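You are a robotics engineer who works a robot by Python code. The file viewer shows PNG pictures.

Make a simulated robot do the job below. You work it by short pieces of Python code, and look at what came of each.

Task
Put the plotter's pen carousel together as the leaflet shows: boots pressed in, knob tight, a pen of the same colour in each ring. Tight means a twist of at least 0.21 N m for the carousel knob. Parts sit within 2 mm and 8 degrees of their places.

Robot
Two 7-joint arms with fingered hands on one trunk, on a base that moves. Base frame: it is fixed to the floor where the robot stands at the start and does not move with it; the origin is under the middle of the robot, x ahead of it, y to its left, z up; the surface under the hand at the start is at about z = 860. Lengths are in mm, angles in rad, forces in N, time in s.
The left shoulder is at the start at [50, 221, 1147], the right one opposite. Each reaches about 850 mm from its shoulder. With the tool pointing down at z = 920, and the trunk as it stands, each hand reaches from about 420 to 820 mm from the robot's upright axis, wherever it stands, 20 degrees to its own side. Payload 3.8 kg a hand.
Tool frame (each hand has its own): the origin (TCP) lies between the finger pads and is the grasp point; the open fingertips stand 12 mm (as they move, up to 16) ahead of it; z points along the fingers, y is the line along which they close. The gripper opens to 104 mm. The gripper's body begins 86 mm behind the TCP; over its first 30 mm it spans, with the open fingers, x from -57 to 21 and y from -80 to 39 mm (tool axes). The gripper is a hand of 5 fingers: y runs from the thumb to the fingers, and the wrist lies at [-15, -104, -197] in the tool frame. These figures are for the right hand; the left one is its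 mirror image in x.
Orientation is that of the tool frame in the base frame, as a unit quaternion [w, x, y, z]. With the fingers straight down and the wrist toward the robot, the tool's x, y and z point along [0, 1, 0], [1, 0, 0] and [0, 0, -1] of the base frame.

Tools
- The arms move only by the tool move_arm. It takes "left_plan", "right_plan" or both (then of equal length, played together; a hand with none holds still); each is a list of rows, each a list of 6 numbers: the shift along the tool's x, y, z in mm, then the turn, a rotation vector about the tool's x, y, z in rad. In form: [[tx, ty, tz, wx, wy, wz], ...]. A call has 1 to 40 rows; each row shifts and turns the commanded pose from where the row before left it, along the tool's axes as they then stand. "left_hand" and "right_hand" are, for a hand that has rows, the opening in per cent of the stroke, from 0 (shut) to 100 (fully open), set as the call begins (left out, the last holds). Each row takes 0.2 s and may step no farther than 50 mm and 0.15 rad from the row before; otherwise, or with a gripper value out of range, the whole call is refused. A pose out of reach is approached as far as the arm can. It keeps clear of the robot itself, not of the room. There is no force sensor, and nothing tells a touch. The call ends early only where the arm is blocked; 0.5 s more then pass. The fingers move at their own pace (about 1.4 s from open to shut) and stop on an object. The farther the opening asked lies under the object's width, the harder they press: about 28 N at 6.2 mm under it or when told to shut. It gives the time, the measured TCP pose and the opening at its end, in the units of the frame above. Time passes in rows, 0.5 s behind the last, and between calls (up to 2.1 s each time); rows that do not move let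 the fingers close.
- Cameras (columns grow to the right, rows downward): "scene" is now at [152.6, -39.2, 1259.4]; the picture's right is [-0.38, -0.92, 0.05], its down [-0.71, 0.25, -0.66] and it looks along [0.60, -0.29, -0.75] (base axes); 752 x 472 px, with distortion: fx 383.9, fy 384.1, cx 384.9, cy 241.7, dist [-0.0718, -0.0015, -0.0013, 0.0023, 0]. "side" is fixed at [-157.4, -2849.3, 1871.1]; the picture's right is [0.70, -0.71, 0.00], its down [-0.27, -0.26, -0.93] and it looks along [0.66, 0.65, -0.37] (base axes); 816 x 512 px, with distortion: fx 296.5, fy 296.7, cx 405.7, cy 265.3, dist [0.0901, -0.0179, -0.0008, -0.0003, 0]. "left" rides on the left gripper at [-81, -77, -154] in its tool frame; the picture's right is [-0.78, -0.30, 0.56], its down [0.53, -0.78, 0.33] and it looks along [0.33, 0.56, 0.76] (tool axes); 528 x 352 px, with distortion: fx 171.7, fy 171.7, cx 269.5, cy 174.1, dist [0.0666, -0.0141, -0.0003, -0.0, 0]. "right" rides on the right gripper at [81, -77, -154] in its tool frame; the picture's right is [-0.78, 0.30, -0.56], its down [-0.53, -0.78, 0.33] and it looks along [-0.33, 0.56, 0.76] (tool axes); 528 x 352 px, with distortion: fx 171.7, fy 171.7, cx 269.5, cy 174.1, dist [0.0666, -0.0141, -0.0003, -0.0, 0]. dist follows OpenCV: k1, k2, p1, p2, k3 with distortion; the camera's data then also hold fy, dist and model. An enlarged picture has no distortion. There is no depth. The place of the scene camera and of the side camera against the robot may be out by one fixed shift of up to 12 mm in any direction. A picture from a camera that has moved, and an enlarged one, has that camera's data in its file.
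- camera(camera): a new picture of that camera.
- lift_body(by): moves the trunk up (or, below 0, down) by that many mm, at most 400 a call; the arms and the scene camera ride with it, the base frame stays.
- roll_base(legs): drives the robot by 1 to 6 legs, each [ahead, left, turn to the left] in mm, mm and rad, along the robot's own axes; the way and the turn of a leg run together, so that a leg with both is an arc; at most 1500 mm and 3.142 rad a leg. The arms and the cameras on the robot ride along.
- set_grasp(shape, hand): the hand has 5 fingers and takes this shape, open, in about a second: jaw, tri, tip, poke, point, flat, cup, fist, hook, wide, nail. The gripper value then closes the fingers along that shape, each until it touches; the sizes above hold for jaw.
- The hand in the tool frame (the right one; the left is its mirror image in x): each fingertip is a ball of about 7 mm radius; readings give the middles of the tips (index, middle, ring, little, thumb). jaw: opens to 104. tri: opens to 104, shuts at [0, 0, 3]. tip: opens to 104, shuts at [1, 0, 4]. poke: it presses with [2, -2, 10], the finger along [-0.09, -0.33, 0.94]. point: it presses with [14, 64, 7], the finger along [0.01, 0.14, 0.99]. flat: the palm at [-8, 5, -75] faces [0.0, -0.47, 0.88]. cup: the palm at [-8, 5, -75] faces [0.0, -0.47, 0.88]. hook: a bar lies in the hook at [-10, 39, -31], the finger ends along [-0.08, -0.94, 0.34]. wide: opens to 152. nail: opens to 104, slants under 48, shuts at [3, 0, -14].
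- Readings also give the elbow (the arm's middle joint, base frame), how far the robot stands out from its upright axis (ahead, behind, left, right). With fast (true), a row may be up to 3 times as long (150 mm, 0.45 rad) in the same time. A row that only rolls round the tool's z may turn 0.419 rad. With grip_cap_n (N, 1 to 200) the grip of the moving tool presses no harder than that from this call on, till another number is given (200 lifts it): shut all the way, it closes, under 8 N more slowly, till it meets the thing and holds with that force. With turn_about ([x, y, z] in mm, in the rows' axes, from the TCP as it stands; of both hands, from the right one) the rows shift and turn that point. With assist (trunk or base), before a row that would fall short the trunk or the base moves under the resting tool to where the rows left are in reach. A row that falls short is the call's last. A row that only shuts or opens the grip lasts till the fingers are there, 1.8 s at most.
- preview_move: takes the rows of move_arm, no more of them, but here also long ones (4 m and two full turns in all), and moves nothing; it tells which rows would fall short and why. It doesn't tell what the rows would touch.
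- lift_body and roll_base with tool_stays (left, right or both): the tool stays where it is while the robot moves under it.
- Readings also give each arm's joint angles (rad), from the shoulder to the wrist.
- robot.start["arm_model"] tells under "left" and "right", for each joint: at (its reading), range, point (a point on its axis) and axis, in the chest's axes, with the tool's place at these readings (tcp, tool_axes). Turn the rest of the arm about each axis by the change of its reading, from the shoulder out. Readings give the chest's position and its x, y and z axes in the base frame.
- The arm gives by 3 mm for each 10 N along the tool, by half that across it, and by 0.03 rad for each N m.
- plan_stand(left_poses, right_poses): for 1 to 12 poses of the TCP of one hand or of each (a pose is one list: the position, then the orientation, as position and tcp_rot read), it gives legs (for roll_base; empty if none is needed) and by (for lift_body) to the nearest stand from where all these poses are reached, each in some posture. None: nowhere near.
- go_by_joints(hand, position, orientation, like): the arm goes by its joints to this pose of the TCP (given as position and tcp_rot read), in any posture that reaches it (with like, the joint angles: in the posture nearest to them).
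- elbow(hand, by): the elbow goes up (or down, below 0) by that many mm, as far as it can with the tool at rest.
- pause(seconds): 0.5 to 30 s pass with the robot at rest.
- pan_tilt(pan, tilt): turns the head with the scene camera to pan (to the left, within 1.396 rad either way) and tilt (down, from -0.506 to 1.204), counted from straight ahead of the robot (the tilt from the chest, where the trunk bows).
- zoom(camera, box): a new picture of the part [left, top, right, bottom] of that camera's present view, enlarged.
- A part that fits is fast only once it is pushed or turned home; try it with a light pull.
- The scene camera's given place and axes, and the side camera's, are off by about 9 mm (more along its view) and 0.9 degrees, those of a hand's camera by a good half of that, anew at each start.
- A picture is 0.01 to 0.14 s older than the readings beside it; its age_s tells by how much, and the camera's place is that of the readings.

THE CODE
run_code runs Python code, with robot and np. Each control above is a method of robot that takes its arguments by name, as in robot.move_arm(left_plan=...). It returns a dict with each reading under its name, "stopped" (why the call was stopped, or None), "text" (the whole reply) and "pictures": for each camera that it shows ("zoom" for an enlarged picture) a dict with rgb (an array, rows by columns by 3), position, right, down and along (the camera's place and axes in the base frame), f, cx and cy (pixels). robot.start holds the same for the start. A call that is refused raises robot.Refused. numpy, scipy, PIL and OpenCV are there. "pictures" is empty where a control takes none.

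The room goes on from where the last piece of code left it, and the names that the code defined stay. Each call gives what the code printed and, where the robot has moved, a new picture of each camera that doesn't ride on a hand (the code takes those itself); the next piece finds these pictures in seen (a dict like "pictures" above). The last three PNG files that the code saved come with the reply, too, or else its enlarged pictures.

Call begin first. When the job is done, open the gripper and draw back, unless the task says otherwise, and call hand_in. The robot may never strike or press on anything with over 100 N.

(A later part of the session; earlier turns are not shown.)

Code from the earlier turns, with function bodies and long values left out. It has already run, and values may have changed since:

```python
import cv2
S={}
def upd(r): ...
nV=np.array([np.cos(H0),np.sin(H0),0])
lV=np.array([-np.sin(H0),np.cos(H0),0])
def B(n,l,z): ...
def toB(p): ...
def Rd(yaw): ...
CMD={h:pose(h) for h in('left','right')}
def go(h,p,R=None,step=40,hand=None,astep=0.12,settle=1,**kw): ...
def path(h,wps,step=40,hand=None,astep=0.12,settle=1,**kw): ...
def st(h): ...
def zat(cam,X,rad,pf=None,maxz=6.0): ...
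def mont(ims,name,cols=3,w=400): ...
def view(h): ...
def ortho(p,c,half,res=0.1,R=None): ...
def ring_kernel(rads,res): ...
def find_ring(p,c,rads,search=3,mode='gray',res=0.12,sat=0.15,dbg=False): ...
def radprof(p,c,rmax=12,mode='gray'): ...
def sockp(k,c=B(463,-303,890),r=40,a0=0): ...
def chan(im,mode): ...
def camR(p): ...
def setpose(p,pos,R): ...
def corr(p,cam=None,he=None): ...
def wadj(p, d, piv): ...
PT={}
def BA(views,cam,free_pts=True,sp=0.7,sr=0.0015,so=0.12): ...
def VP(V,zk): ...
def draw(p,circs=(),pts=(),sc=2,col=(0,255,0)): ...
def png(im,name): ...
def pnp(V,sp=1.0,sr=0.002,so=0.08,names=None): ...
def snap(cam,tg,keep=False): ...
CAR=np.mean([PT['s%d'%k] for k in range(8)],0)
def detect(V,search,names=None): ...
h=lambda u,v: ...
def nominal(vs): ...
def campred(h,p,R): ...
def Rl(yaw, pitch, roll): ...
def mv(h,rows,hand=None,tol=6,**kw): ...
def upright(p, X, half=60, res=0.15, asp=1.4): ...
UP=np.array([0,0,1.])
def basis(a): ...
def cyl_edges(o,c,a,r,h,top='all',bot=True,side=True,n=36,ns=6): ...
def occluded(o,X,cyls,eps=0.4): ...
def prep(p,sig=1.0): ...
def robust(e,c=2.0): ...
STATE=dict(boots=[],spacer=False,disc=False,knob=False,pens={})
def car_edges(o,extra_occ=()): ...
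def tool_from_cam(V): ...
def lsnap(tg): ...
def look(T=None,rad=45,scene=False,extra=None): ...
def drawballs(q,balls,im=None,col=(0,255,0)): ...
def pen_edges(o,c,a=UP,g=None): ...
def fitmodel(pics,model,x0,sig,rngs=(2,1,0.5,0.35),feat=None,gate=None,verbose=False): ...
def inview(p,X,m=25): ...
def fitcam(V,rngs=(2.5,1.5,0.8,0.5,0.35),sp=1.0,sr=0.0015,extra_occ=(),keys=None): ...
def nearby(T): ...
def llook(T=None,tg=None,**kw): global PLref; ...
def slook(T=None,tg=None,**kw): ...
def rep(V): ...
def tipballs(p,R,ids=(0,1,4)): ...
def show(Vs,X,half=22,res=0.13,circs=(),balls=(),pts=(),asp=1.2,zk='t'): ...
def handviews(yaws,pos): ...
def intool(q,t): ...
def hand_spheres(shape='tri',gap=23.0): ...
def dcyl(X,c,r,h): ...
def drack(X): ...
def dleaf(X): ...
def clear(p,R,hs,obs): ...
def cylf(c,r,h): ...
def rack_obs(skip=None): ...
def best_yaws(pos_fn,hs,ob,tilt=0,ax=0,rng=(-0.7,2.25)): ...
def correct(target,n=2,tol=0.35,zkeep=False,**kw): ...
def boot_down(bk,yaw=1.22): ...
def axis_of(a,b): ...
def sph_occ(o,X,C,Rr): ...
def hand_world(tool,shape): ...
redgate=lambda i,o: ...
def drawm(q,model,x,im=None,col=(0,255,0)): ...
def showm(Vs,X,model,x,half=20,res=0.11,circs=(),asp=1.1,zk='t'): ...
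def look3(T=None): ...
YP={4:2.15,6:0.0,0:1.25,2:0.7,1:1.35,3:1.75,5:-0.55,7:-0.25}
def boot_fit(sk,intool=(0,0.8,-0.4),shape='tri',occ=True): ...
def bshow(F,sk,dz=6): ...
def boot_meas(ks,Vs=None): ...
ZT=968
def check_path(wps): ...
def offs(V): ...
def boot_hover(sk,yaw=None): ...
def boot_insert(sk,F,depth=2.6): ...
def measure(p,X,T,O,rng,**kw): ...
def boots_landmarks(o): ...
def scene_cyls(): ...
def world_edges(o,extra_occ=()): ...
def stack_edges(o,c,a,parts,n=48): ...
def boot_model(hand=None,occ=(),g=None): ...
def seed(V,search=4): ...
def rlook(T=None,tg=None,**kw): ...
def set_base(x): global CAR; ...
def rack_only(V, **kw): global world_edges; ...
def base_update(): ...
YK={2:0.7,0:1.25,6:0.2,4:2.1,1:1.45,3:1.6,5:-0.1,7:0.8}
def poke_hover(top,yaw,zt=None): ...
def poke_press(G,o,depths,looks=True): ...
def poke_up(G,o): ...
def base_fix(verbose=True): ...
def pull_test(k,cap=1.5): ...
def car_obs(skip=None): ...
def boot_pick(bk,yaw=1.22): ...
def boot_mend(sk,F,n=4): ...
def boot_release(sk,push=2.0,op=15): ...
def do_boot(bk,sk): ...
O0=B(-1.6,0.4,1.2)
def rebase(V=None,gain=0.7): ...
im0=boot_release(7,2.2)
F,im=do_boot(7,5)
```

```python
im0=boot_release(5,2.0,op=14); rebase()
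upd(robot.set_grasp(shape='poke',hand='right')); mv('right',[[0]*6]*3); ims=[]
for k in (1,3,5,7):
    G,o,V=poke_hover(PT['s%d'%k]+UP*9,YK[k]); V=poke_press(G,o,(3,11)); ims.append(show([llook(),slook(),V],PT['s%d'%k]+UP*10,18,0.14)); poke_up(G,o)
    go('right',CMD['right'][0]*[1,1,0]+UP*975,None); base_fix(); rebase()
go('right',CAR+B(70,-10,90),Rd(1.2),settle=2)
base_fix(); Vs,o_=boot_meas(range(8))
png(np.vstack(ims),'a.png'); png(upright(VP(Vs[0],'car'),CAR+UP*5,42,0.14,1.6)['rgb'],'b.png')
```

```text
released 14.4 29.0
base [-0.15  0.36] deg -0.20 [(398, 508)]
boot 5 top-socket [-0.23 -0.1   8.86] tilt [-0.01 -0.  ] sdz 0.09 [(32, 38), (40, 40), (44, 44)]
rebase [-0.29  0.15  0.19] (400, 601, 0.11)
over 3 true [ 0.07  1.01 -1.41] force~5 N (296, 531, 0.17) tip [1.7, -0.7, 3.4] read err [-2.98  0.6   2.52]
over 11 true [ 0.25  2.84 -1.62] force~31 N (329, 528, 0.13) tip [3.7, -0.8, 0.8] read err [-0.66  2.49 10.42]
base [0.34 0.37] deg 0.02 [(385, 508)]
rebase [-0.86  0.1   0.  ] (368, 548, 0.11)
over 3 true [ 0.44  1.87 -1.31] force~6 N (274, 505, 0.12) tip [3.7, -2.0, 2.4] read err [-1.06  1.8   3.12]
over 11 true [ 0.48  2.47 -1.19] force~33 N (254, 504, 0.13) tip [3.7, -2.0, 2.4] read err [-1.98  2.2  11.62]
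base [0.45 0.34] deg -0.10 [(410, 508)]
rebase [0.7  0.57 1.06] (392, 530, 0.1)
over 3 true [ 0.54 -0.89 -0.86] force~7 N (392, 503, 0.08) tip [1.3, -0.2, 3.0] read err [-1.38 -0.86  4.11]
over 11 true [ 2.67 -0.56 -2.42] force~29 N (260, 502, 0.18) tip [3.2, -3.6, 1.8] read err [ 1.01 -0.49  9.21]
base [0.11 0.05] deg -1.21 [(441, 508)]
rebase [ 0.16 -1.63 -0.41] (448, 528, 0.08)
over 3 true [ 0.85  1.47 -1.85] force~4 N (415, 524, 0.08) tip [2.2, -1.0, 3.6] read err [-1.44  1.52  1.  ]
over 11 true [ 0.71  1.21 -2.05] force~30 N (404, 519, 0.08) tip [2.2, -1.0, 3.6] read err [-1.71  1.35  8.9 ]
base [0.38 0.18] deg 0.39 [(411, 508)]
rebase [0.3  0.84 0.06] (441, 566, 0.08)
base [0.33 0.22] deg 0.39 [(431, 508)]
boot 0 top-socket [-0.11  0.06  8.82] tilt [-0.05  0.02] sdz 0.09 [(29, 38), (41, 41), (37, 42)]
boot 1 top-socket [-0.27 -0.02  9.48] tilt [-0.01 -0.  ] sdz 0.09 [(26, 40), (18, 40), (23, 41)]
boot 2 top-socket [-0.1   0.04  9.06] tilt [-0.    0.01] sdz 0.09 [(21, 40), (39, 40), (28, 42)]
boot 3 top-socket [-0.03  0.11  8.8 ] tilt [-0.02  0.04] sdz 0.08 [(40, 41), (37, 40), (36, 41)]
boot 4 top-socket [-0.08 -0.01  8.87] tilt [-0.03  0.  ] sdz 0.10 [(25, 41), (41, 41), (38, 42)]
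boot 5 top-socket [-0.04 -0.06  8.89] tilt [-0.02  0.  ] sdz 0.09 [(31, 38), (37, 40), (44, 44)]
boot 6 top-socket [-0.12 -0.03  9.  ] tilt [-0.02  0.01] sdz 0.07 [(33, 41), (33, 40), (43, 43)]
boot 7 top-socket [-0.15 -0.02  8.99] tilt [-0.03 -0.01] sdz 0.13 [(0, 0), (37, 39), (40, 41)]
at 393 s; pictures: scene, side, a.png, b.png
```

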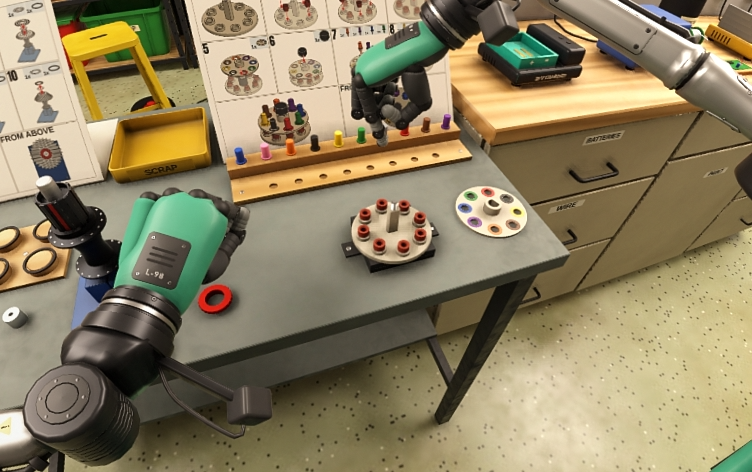

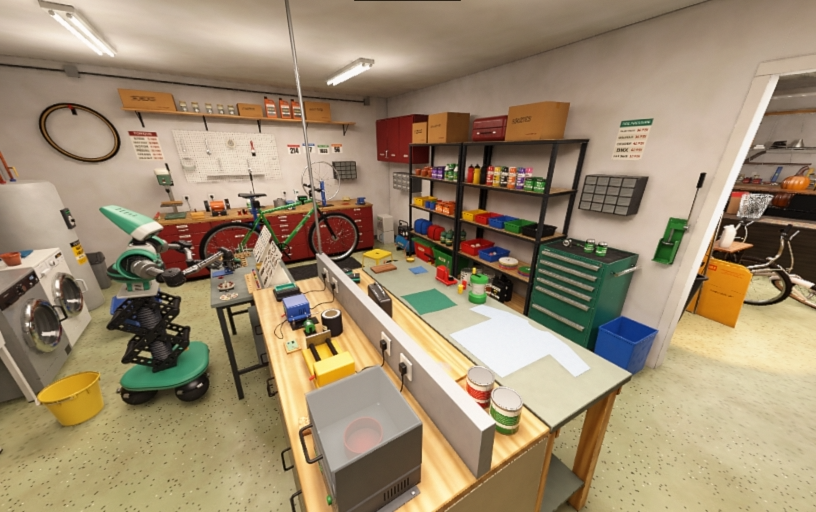

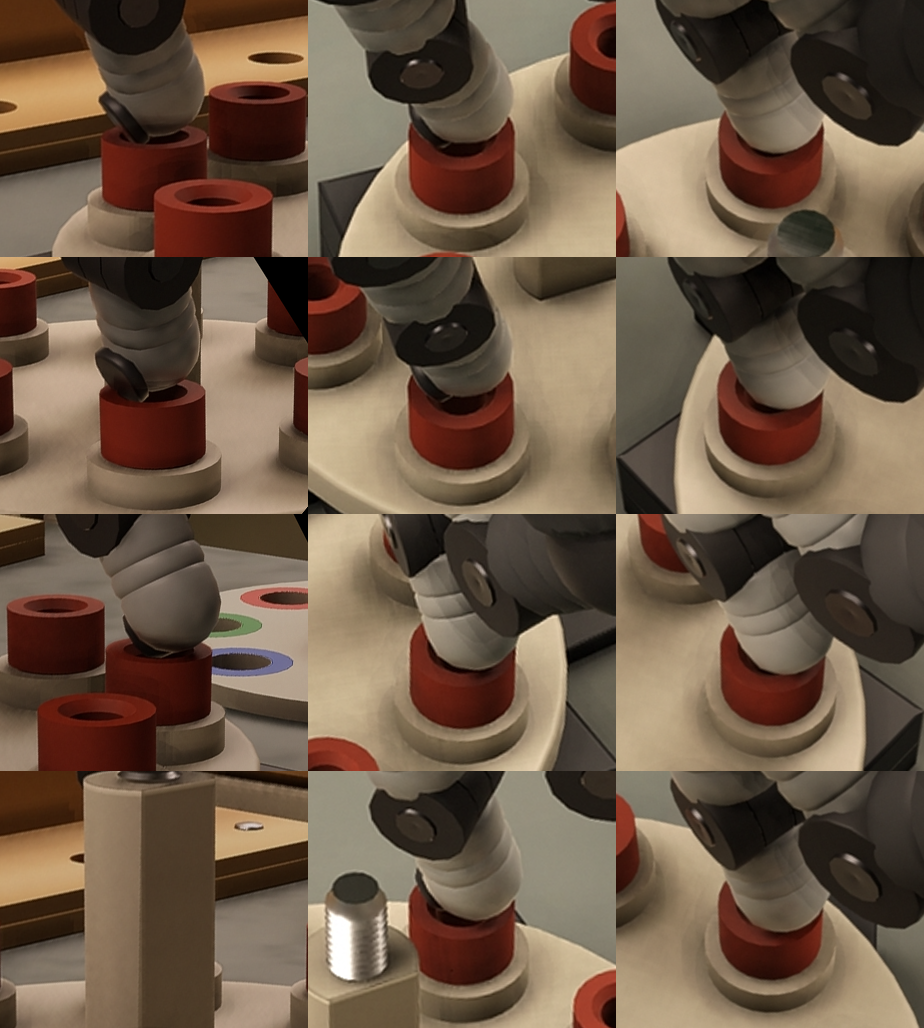

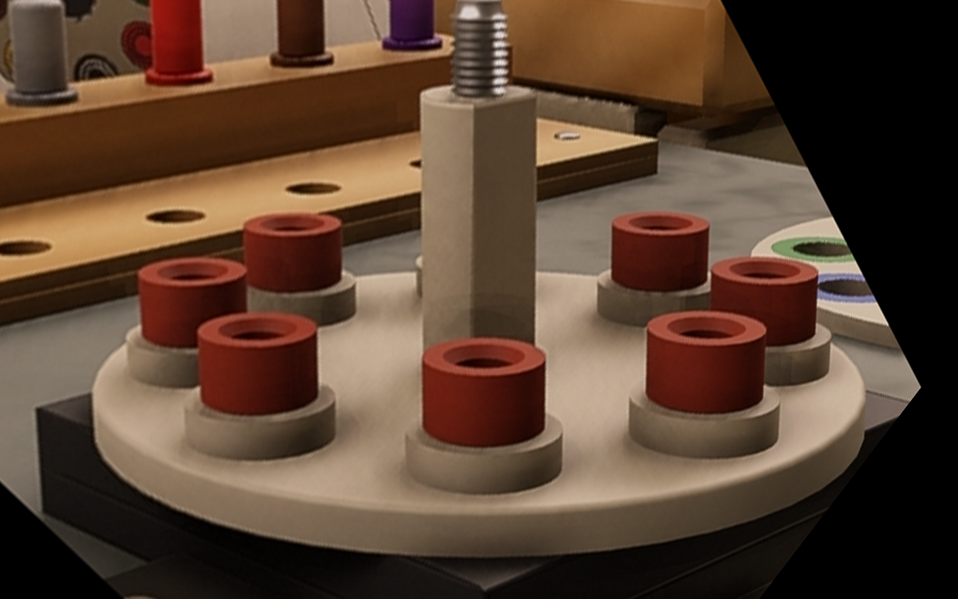

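```python
upd(robot.set_grasp(shape='tri',hand='right')); mv('right',[[0]*6]*7,hand=16,grip_cap_n=10)
def pull_test(k,cap=1.5,lift=2.6):
    R=Rd(YP[k]); top=PT['s%d'%k]+UP*9; G=top-R[:,1]*1.0+UP*0.8; o=O0
    path('right',[(CMD['right'][0]*[1,1,0]+UP*ZT,None),(np.r_[G[:2],ZT],R),(G+UP*25-o,R,20),(G+UP*12-o,R,8)],settle=2); V=rlook(); o=(o+2*offs(V))/3
    go('right',G-o,None,step=3); V=rlook(); e=V['tool'][0]-G
    mv('right',[[0]*6]*9,hand=0,grip_cap_n=cap); op=S['right_opening']
    a=[llook(),rlook()]; 
    go('right',CMD['right'][0]+UP*lift,None,step=0.9); b=[lsnap(nearby(top)),snap('right',nearby(top))]; b[1]['d']=a[1]['d']; b[0]['d']=a[0]['d']
    print(k,'at',toB(e),'opening',op,S['right_opening'])
    go('right',CMD['right'][0]-UP*(lift+0.3),None,step=0.8,settle=2)
    mv('right',[[0]*6]*3,hand=16,grip_cap_n=10)
    path('right',[(CMD['right'][0]+UP*12,None,4),(CMD['right'][0]*[1,1,0]+UP*ZT,None,20)],settle=1)
    ims=[upright(VP(V,'car'),top-UP*7,16,0.12,1.3)['rgb'] for V in (a[0],b[0])]+[upright(VP(V,'t'),top-UP*5,16,0.12,1.1)['rgb'] for V in (a[1],b[1])]
    im=np.hstack(ims); cv2.putText(im,str(k),(5,25),0,0.9,(255,255,0),2); return im
ims=[]
for k in (6,7,0,1): ims.append(pull_test(k)); base_fix()
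png(np.vstack(ims),'a.png')
```

```text
6 at [-0.46 -0.26  0.37] opening 8.9 8.8
base [0.34 0.11] deg 0.65 [(441, 509)]
7 at [-0.82 -0.11  0.06] opening 6.3 6.2
base [-0.25  0.31] deg -0.26 [(423, 508)]
0 at [-0.45 -0.06  0.67] opening 5.8 5.8
base [-0.27 -0.26] deg -0.13 [(409, 508)]
1 at [ 0.05 -0.09  0.17] opening 6.7 6.7
base [-0.04  0.25] deg 0.25 [(406, 508)]
at 447 s; pictures: scene, side, a.png
```

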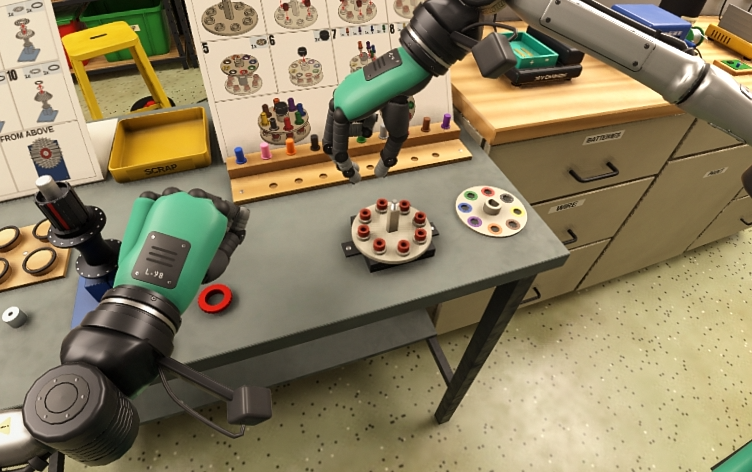

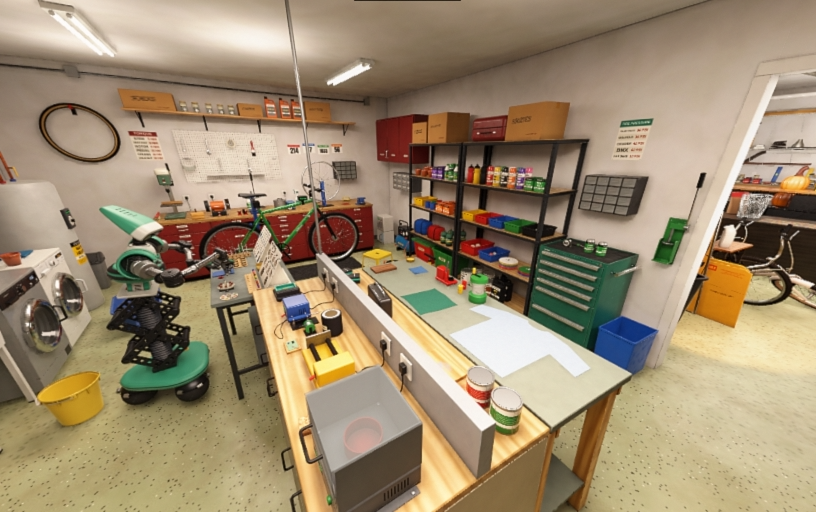

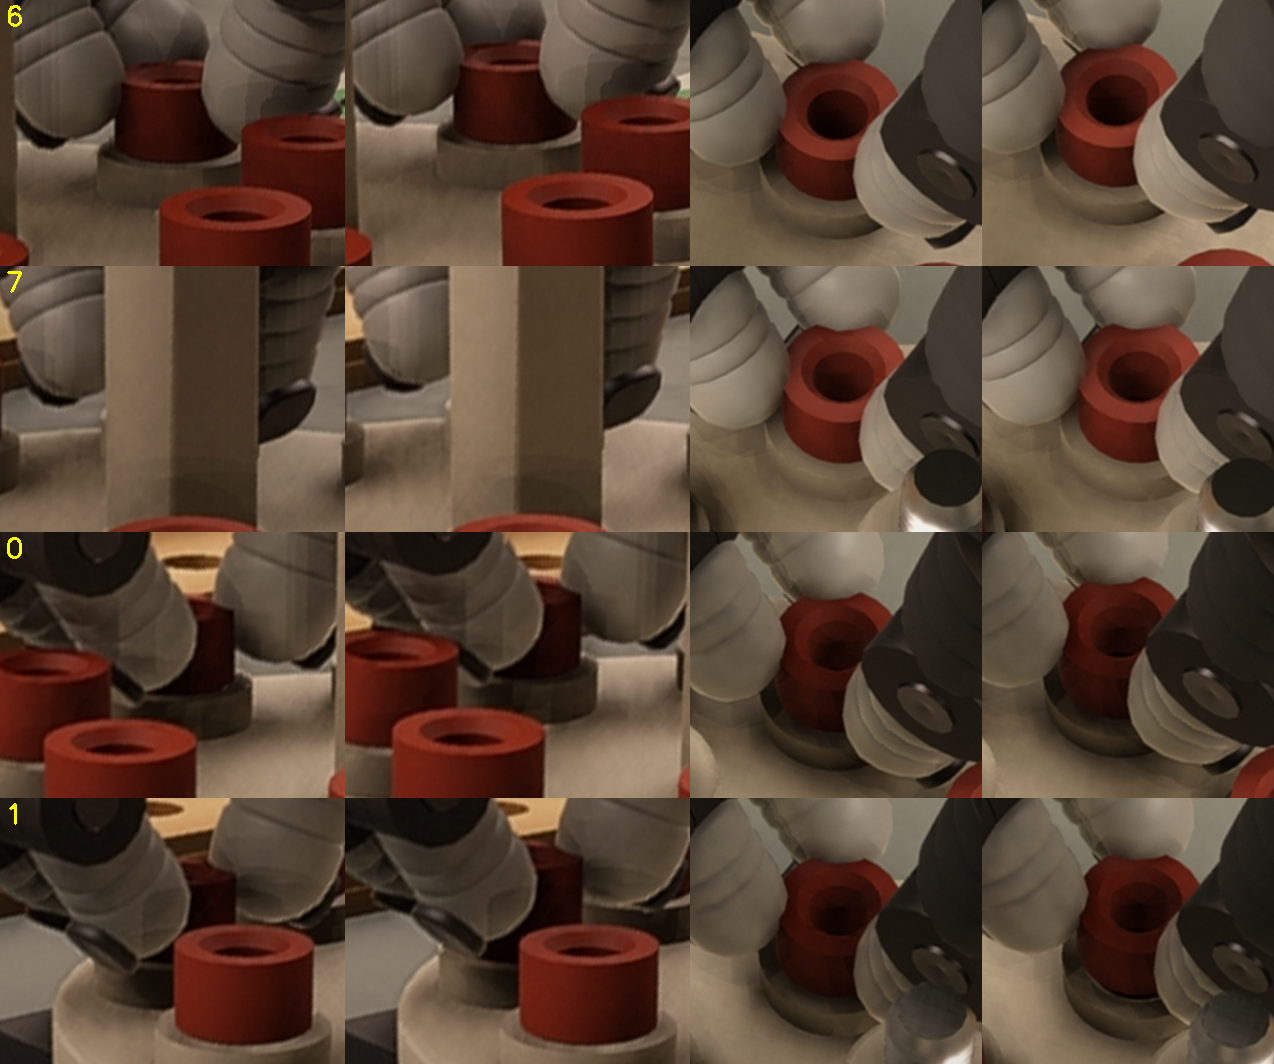

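```python
ims=[]; rebase()
for k in (3,4,5): ims.append(pull_test(k)); base_fix()
go('right',CAR+B(70,-10,90),Rd(1.2),settle=2); base_fix(); Vs,o_=boot_meas([1,0,2])
png(np.vstack(ims),'a.png'); png(np.vstack([showm(Vs,PT['s%d'%k]+UP*4,o_[k][1],o_[k][0],13,0.07,zk='k%d'%k) for k in (1,0)]),'b.png')
```

```text
rebase [-1.42  0.49 -0.35] (394, 547, 0.09)
3 at [-0.94 -0.29  0.94] opening 5.9 5.9
base [ 0.3  -0.35] deg -0.19 [(368, 451)]
4 at [ 0.19 -0.57  0.57] opening 7.7 7.7
base [ 0.35 -0.16] deg 0.56 [(313, 396)]
5 at [0.44 0.44 0.24] opening 4.5 4.5
base [ 0.18 -0.16] deg 0.55 [(396, 508)]
base [ 0.24 -0.15] deg 0.55 [(399, 508)]
boot 1 top-socket [-0.47  0.19  9.06] tilt [-0.05  0.03] sdz 0.10 [(26, 40), (22, 40), (29, 41)]
boot 0 top-socket [-0.08  0.04  8.87] tilt [-0.04  0.02] sdz 0.09 [(30, 38), (40, 41), (36, 41)]
boot 2 top-socket [-0.09  0.11  8.81] tilt [-0.03  0.03] sdz 0.09 [(25, 40), (40, 40), (31, 41)]
at 490 s; pictures: scene, side, a.png, b.png
```

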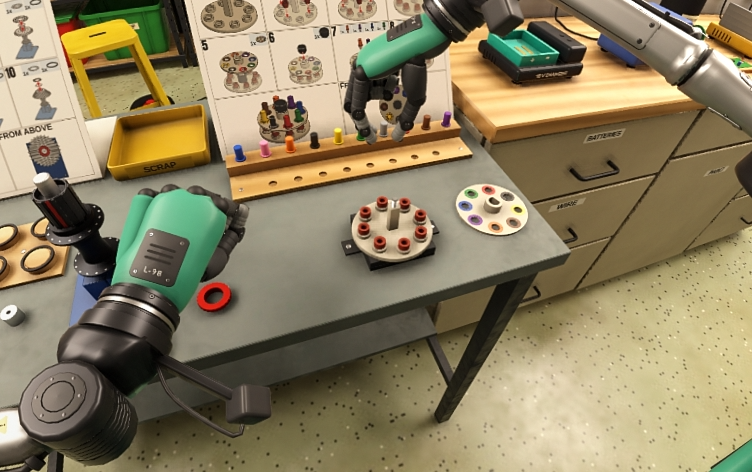

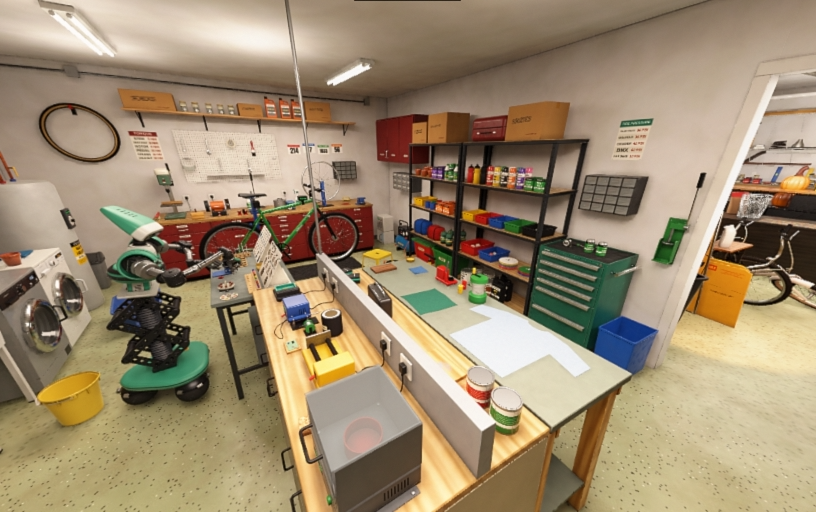

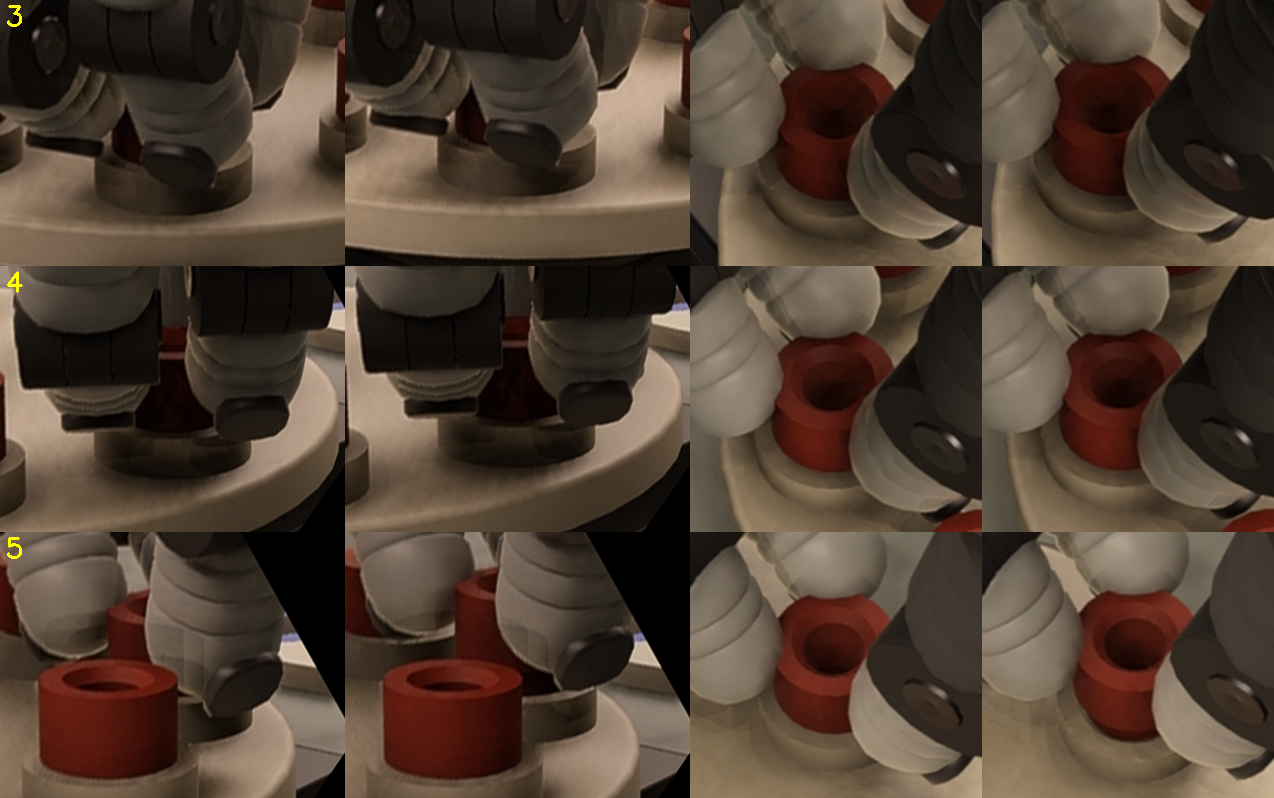

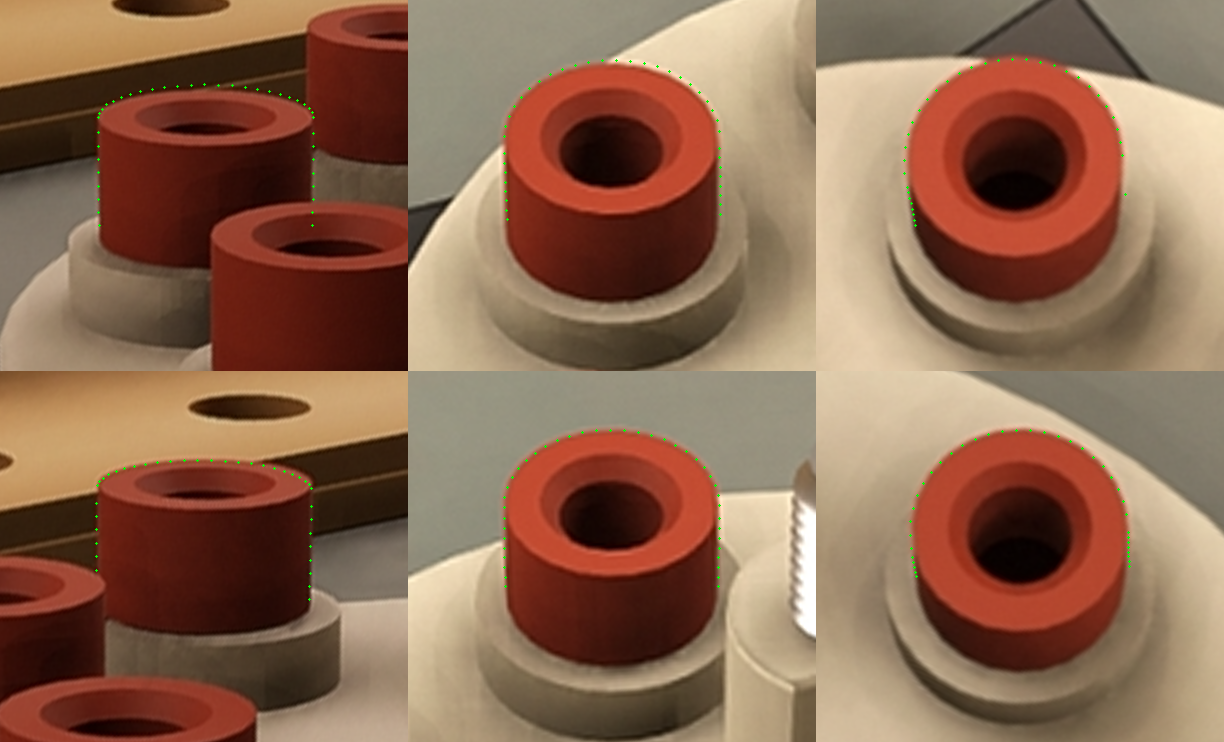

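```python
def poke_press2(G,o,depths,comp=0.27):
    R=CMD['right'][1]
    for d in depths:
        go('right',G-UP*d-o+R[:,1]*comp*max(d-2,0),None,step=1.2,tol=20,settle=3); V=rlook(); dz=V['tool'][0]-G; dv=offs(V)-o
        print('over',d,'true',toB(dz),'give(tool axes)',R.T@dv,'force~%.0f N'%((dz[2]+d)/0.3),V['q'],'tip',S['right_fingertips'][0])
    return V
rebase(); upd(robot.set_grasp(shape='poke',hand='right')); mv('right',[[0]*6]*3); ims=[]
for k in (1,5):
    G,o,V=poke_hover(PT['s%d'%k]+UP*9,YK[k]); V=poke_press2(G,o,(3,8,13.5)); ims.append(show([llook(),slook(),V],PT['s%d'%k]+UP*10,18,0.14)); poke_up(G,o)
    go('right',CMD['right'][0]*[1,1,0]+UP*975,None); base_fix(); rebase()
png(np.vstack(ims),'a.png')
go('right',CAR+B(70,-10,90),Rd(1.2),settle=2); base_fix(); Vs,o_=boot_meas([1,5])
upd(robot.set_grasp(shape='tri',hand='right')); mv('right',[[0]*6]*7,hand=16,grip_cap_n=10)
ims=[]
for k in (1,5): ims.append(pull_test(k,cap=1.0,lift=2.2)); base_fix()
png(np.vstack(ims),'b.png')
```

```text
rebase [0.02 0.15 2.  ] (434, 616, 0.1)
over 3 true [-0.58  0.07 -1.03] give(tool axes) [ 0.58 -0.27 -1.97] force~7 N (377, 527, 0.1) tip [2.0, 0.4, 3.3]
over 8 true [ 0.42  2.91 -2.06] give(tool axes) [-0.07  1.32 -5.94] force~20 N (389, 530, 0.1) tip [3.3, -2.3, 2.3]
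over 13.5 true [ 0.32  6.15 -4.69] give(tool axes) [ 0.43  3.04 -8.81] force~29 N (246, 532, 0.2) tip [3.6, -6.7, -0.6]
base [ 0.36 -0.38] deg -0.27 [(413, 508)]
rebase [ 1.07 -0.94 -0.02] (403, 550, 0.09)
over 3 true [-0.12  1.38 -2.26] give(tool axes) [ 1.36 -0.53 -0.74] force~2 N (384, 503, 0.09) tip [2.3, -1.3, 3.1]
over 8 true [ 1.73  1.11 -3.19] give(tool axes) [ 1.27 -0.01 -4.81] force~16 N (392, 503, 0.09) tip [2.4, -2.4, 1.7]
over 13.5 true [ 1.36  1.28 -3.27] give(tool axes) [  1.41  -1.88 -10.23] force~34 N (371, 503, 0.1) tip [2.4, -2.4, 1.7]
base [ 0.36 -0.29] deg 0.17 [(410, 508)]
rebase [0.65 0.34 0.67] (424, 529, 0.07)
base [ 0.44 -0.36] deg 0.17 [(405, 508)]
boot 1 top-socket [-0.18  0.21  9.06] tilt [-0.04  0.05] sdz 0.10 [(28, 40), (29, 40), (33, 41)]
boot 5 top-socket [-0.01 -0.07  8.93] tilt [-0.01  0.  ] sdz 0.08 [(37, 38), (33, 40), (44, 44)]
1 at [-0.3  -0.31 -0.84] opening 6.8 6.5
base [-0.15 -0.27] deg 0.27 [(396, 508)]
5 at [-0.39  0.13  0.39] opening 8.8 6.9
base [-0.21  0.11] deg -0.31 [(411, 508)]
at 551 s; pictures: scene, side, a.png, b.png
```

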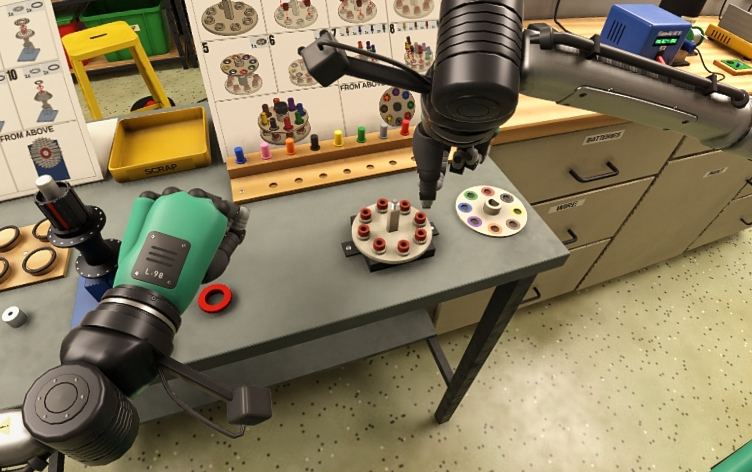

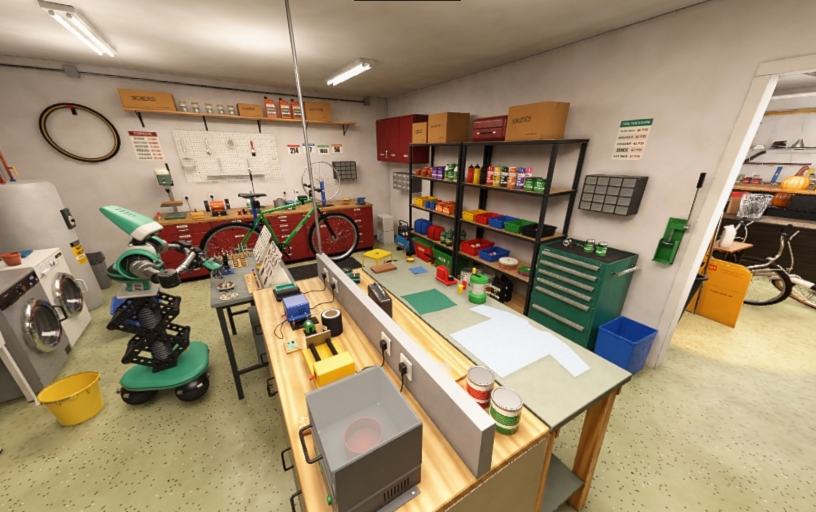

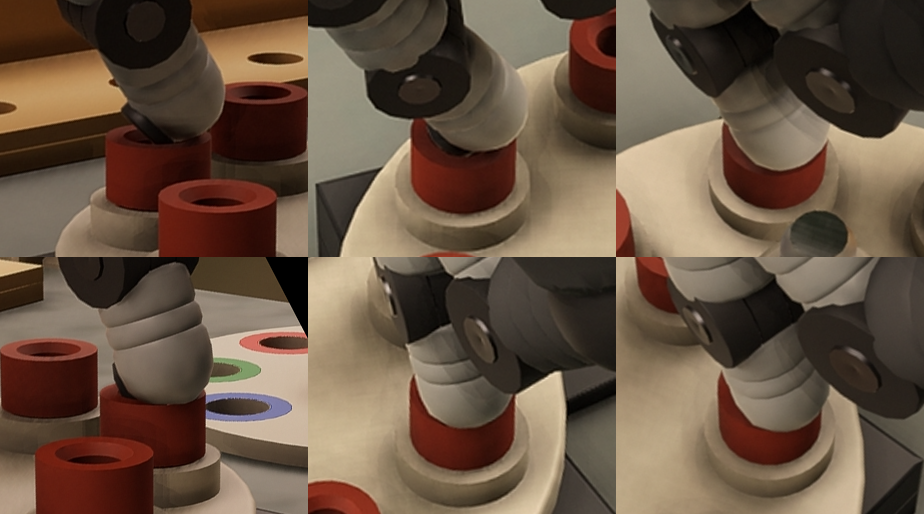

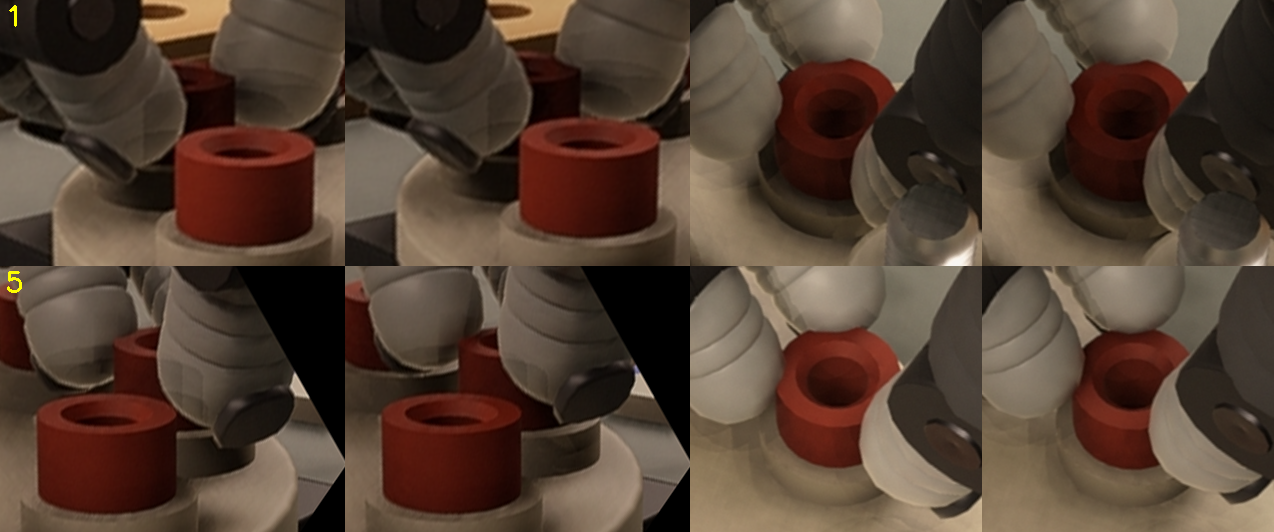

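```python
def pull_test(k,cap=1.5,lift=3.5):
    R=Rd(YP[k]); top=PT['s%d'%k]+UP*9; G=top-R[:,1]*1.0+UP*0.3; o=O0
    path('right',[(CMD['right'][0]*[1,1,0]+UP*ZT,None),(np.r_[G[:2],ZT],R),(G+UP*25-o,R,20),(G+UP*12-o,R,8)],settle=2); V=rlook(); o=(o+2*offs(V))/3
    go('right',G-o,None,step=3); V=rlook(); e=V['tool'][0]-G
    mv('right',[[0]*6]*14,hand=0,grip_cap_n=cap); op=S['right_opening']
    a=[llook(),rlook()]; c=CMD['right'][0]+UP*lift
    path('right',[(c,None,0.9)]+[(c+d*0.5,None) for d in (nV,lV,-nV,-lV,0*nV)]); b=[lsnap(nearby(top)),snap('right',nearby(top))]; b[1]['d']=a[1]['d']; b[0]['d']=a[0]['d']
    print(k,'at',toB(e),'opening',op,S['right_opening'])
    go('right',CMD['right'][0]-UP*(lift+0.3),None,step=0.8,settle=2)
    mv('right',[[0]*6]*3,hand=16,grip_cap_n=10)
    path('right',[(CMD['right'][0]+UP*12,None,4),(CMD['right'][0]*[1,1,0]+UP*ZT,None,20)],settle=1)
    ims=[upright(VP(V,'car'),top-UP*7,18,0.12,1.3)['rgb'] for V in (a[0],b[0])]+[upright(VP(V,'t'),top-UP*5,18,0.12,0.9)['rgb'] for V in (a[1],b[1])]
    im=np.hstack(ims); cv2.putText(im,str(k),(5,25),0,0.9,(255,255,0),2); return im
ims=[]; rebase()
for k in (5,1): ims.append(pull_test(k)); base_fix()
png(np.vstack(ims),'b.png')
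```

```text
rebase [-0.03  0.27  0.26] (406, 525, 0.08)
5 at [ 0.52 -0.39 -0.18] opening 5.8 5.7
base [-0.18  0.15] deg -0.36 [(407, 508)]
1 at [ 0.59  0.17 -0.93] opening 6.8 7.6
base [-0.03  0.13] deg 0.73 [(404, 509)]
at 581 s; pictures: scene, side, b.png
```

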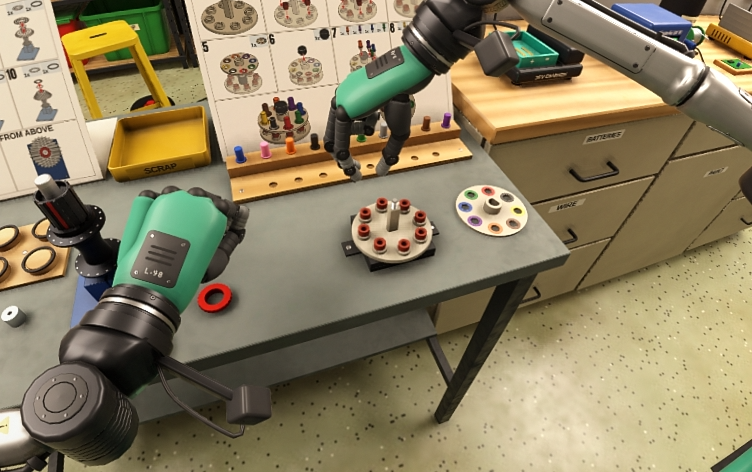

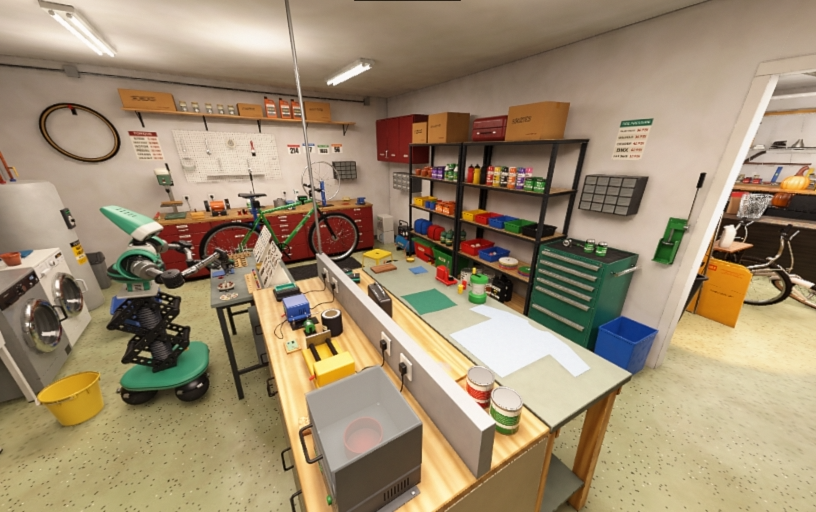

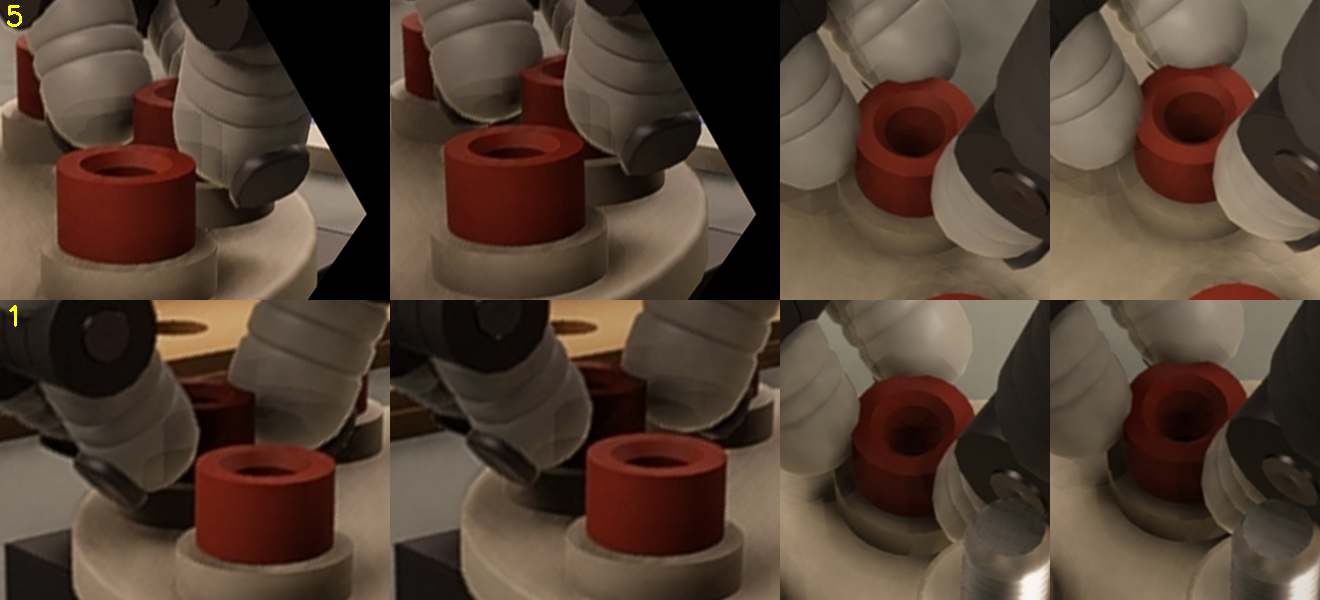

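```python
for k in (0,2,4,6):
    b=best_yaws(lambda R:PT['s%d'%k]+UP*9.3-R[:,1]*1.0,hand_spheres('tri',16),car_obs(k),rng=(-0.6,2.55)); print(k,b); YP[k]=b[0][0]
ims=[]
for k in (0,7,6): rebase(); ims.append(pull_test(k,lift=3.0)); base_fix()
png(np.vstack(ims),'a.png'); ims=[]
for k in (2,3,4): rebase(); ims.append(pull_test(k,lift=3.0)); base_fix()
png(np.vstack(ims),'b.png')
```

```text
0 [(0.55, 3.1, 'B7:t2.9'), (-0.6, 2.7, 'B1:t2.9'), (1.8, -0.1, 'B1:i2.6')]
2 [(2.1, 2.8, 'shaft:t1.9'), (1.0, 2.4, 'shaft:t1.9'), (-0.3, -3.3, 'B1:m2.4')]
4 [(2.5, 2.0, 'B5:t2.9'), (0.6, -2.6, 'shaft:m1.7'), (1.25, -3.1, 'B3:m2.4')]
6 [(0.25, 0.3, 'B7:i2.6'), (-0.15, -2.4, 'B7:i2.6'), (-0.6, -2.6, 'B5:t2.9')]
rebase [-1.44 -0.31 -0.6 ] (404, 547, 0.09)
0 at [-0.39  1.21 -0.74] opening 7.3 8.1
base [ 0.23 -0.05] deg -1.08 [(397, 508)]
rebase [ 1.06 -0.5   0.44] (440, 565, 0.08)
7 at [0.45 0.58 0.56] opening 5.5 5.5
base [0.01 0.09] deg -0.98 [(411, 508)]
rebase [-1.34  0.84 -0.71] (434, 547, 0.08)
6 at [ 0.41  0.38 -0.48] opening 11.5 11.2
base [-0.05 -0.1 ] deg -0.90 [(409, 507)]
rebase [ 0.74  0.11 -1.08] (437, 532, 0.08)
2 at [-0.78 -0.41 -0.33] opening 6.9 7.0
base [0.48 0.22] deg -0.57 [(417, 508)]
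rebase [-0.58  0.03 -0.56] (395, 546, 0.09)
3 at [ 0.6  -0.1  -0.02] opening 7.4 7.4
base [0.51 0.07] deg -0.29 [(367, 448)]
rebase [ 0.09 -0.11  0.8 ] (331, 432, 0.1)
4 at [-0.48  0.36 -0.16] opening 7.0 7.1
base [ 0.6  -0.04] deg -0.10 [(324, 394)]
at 668 s; pictures: scene, side, a.png, b.png
```

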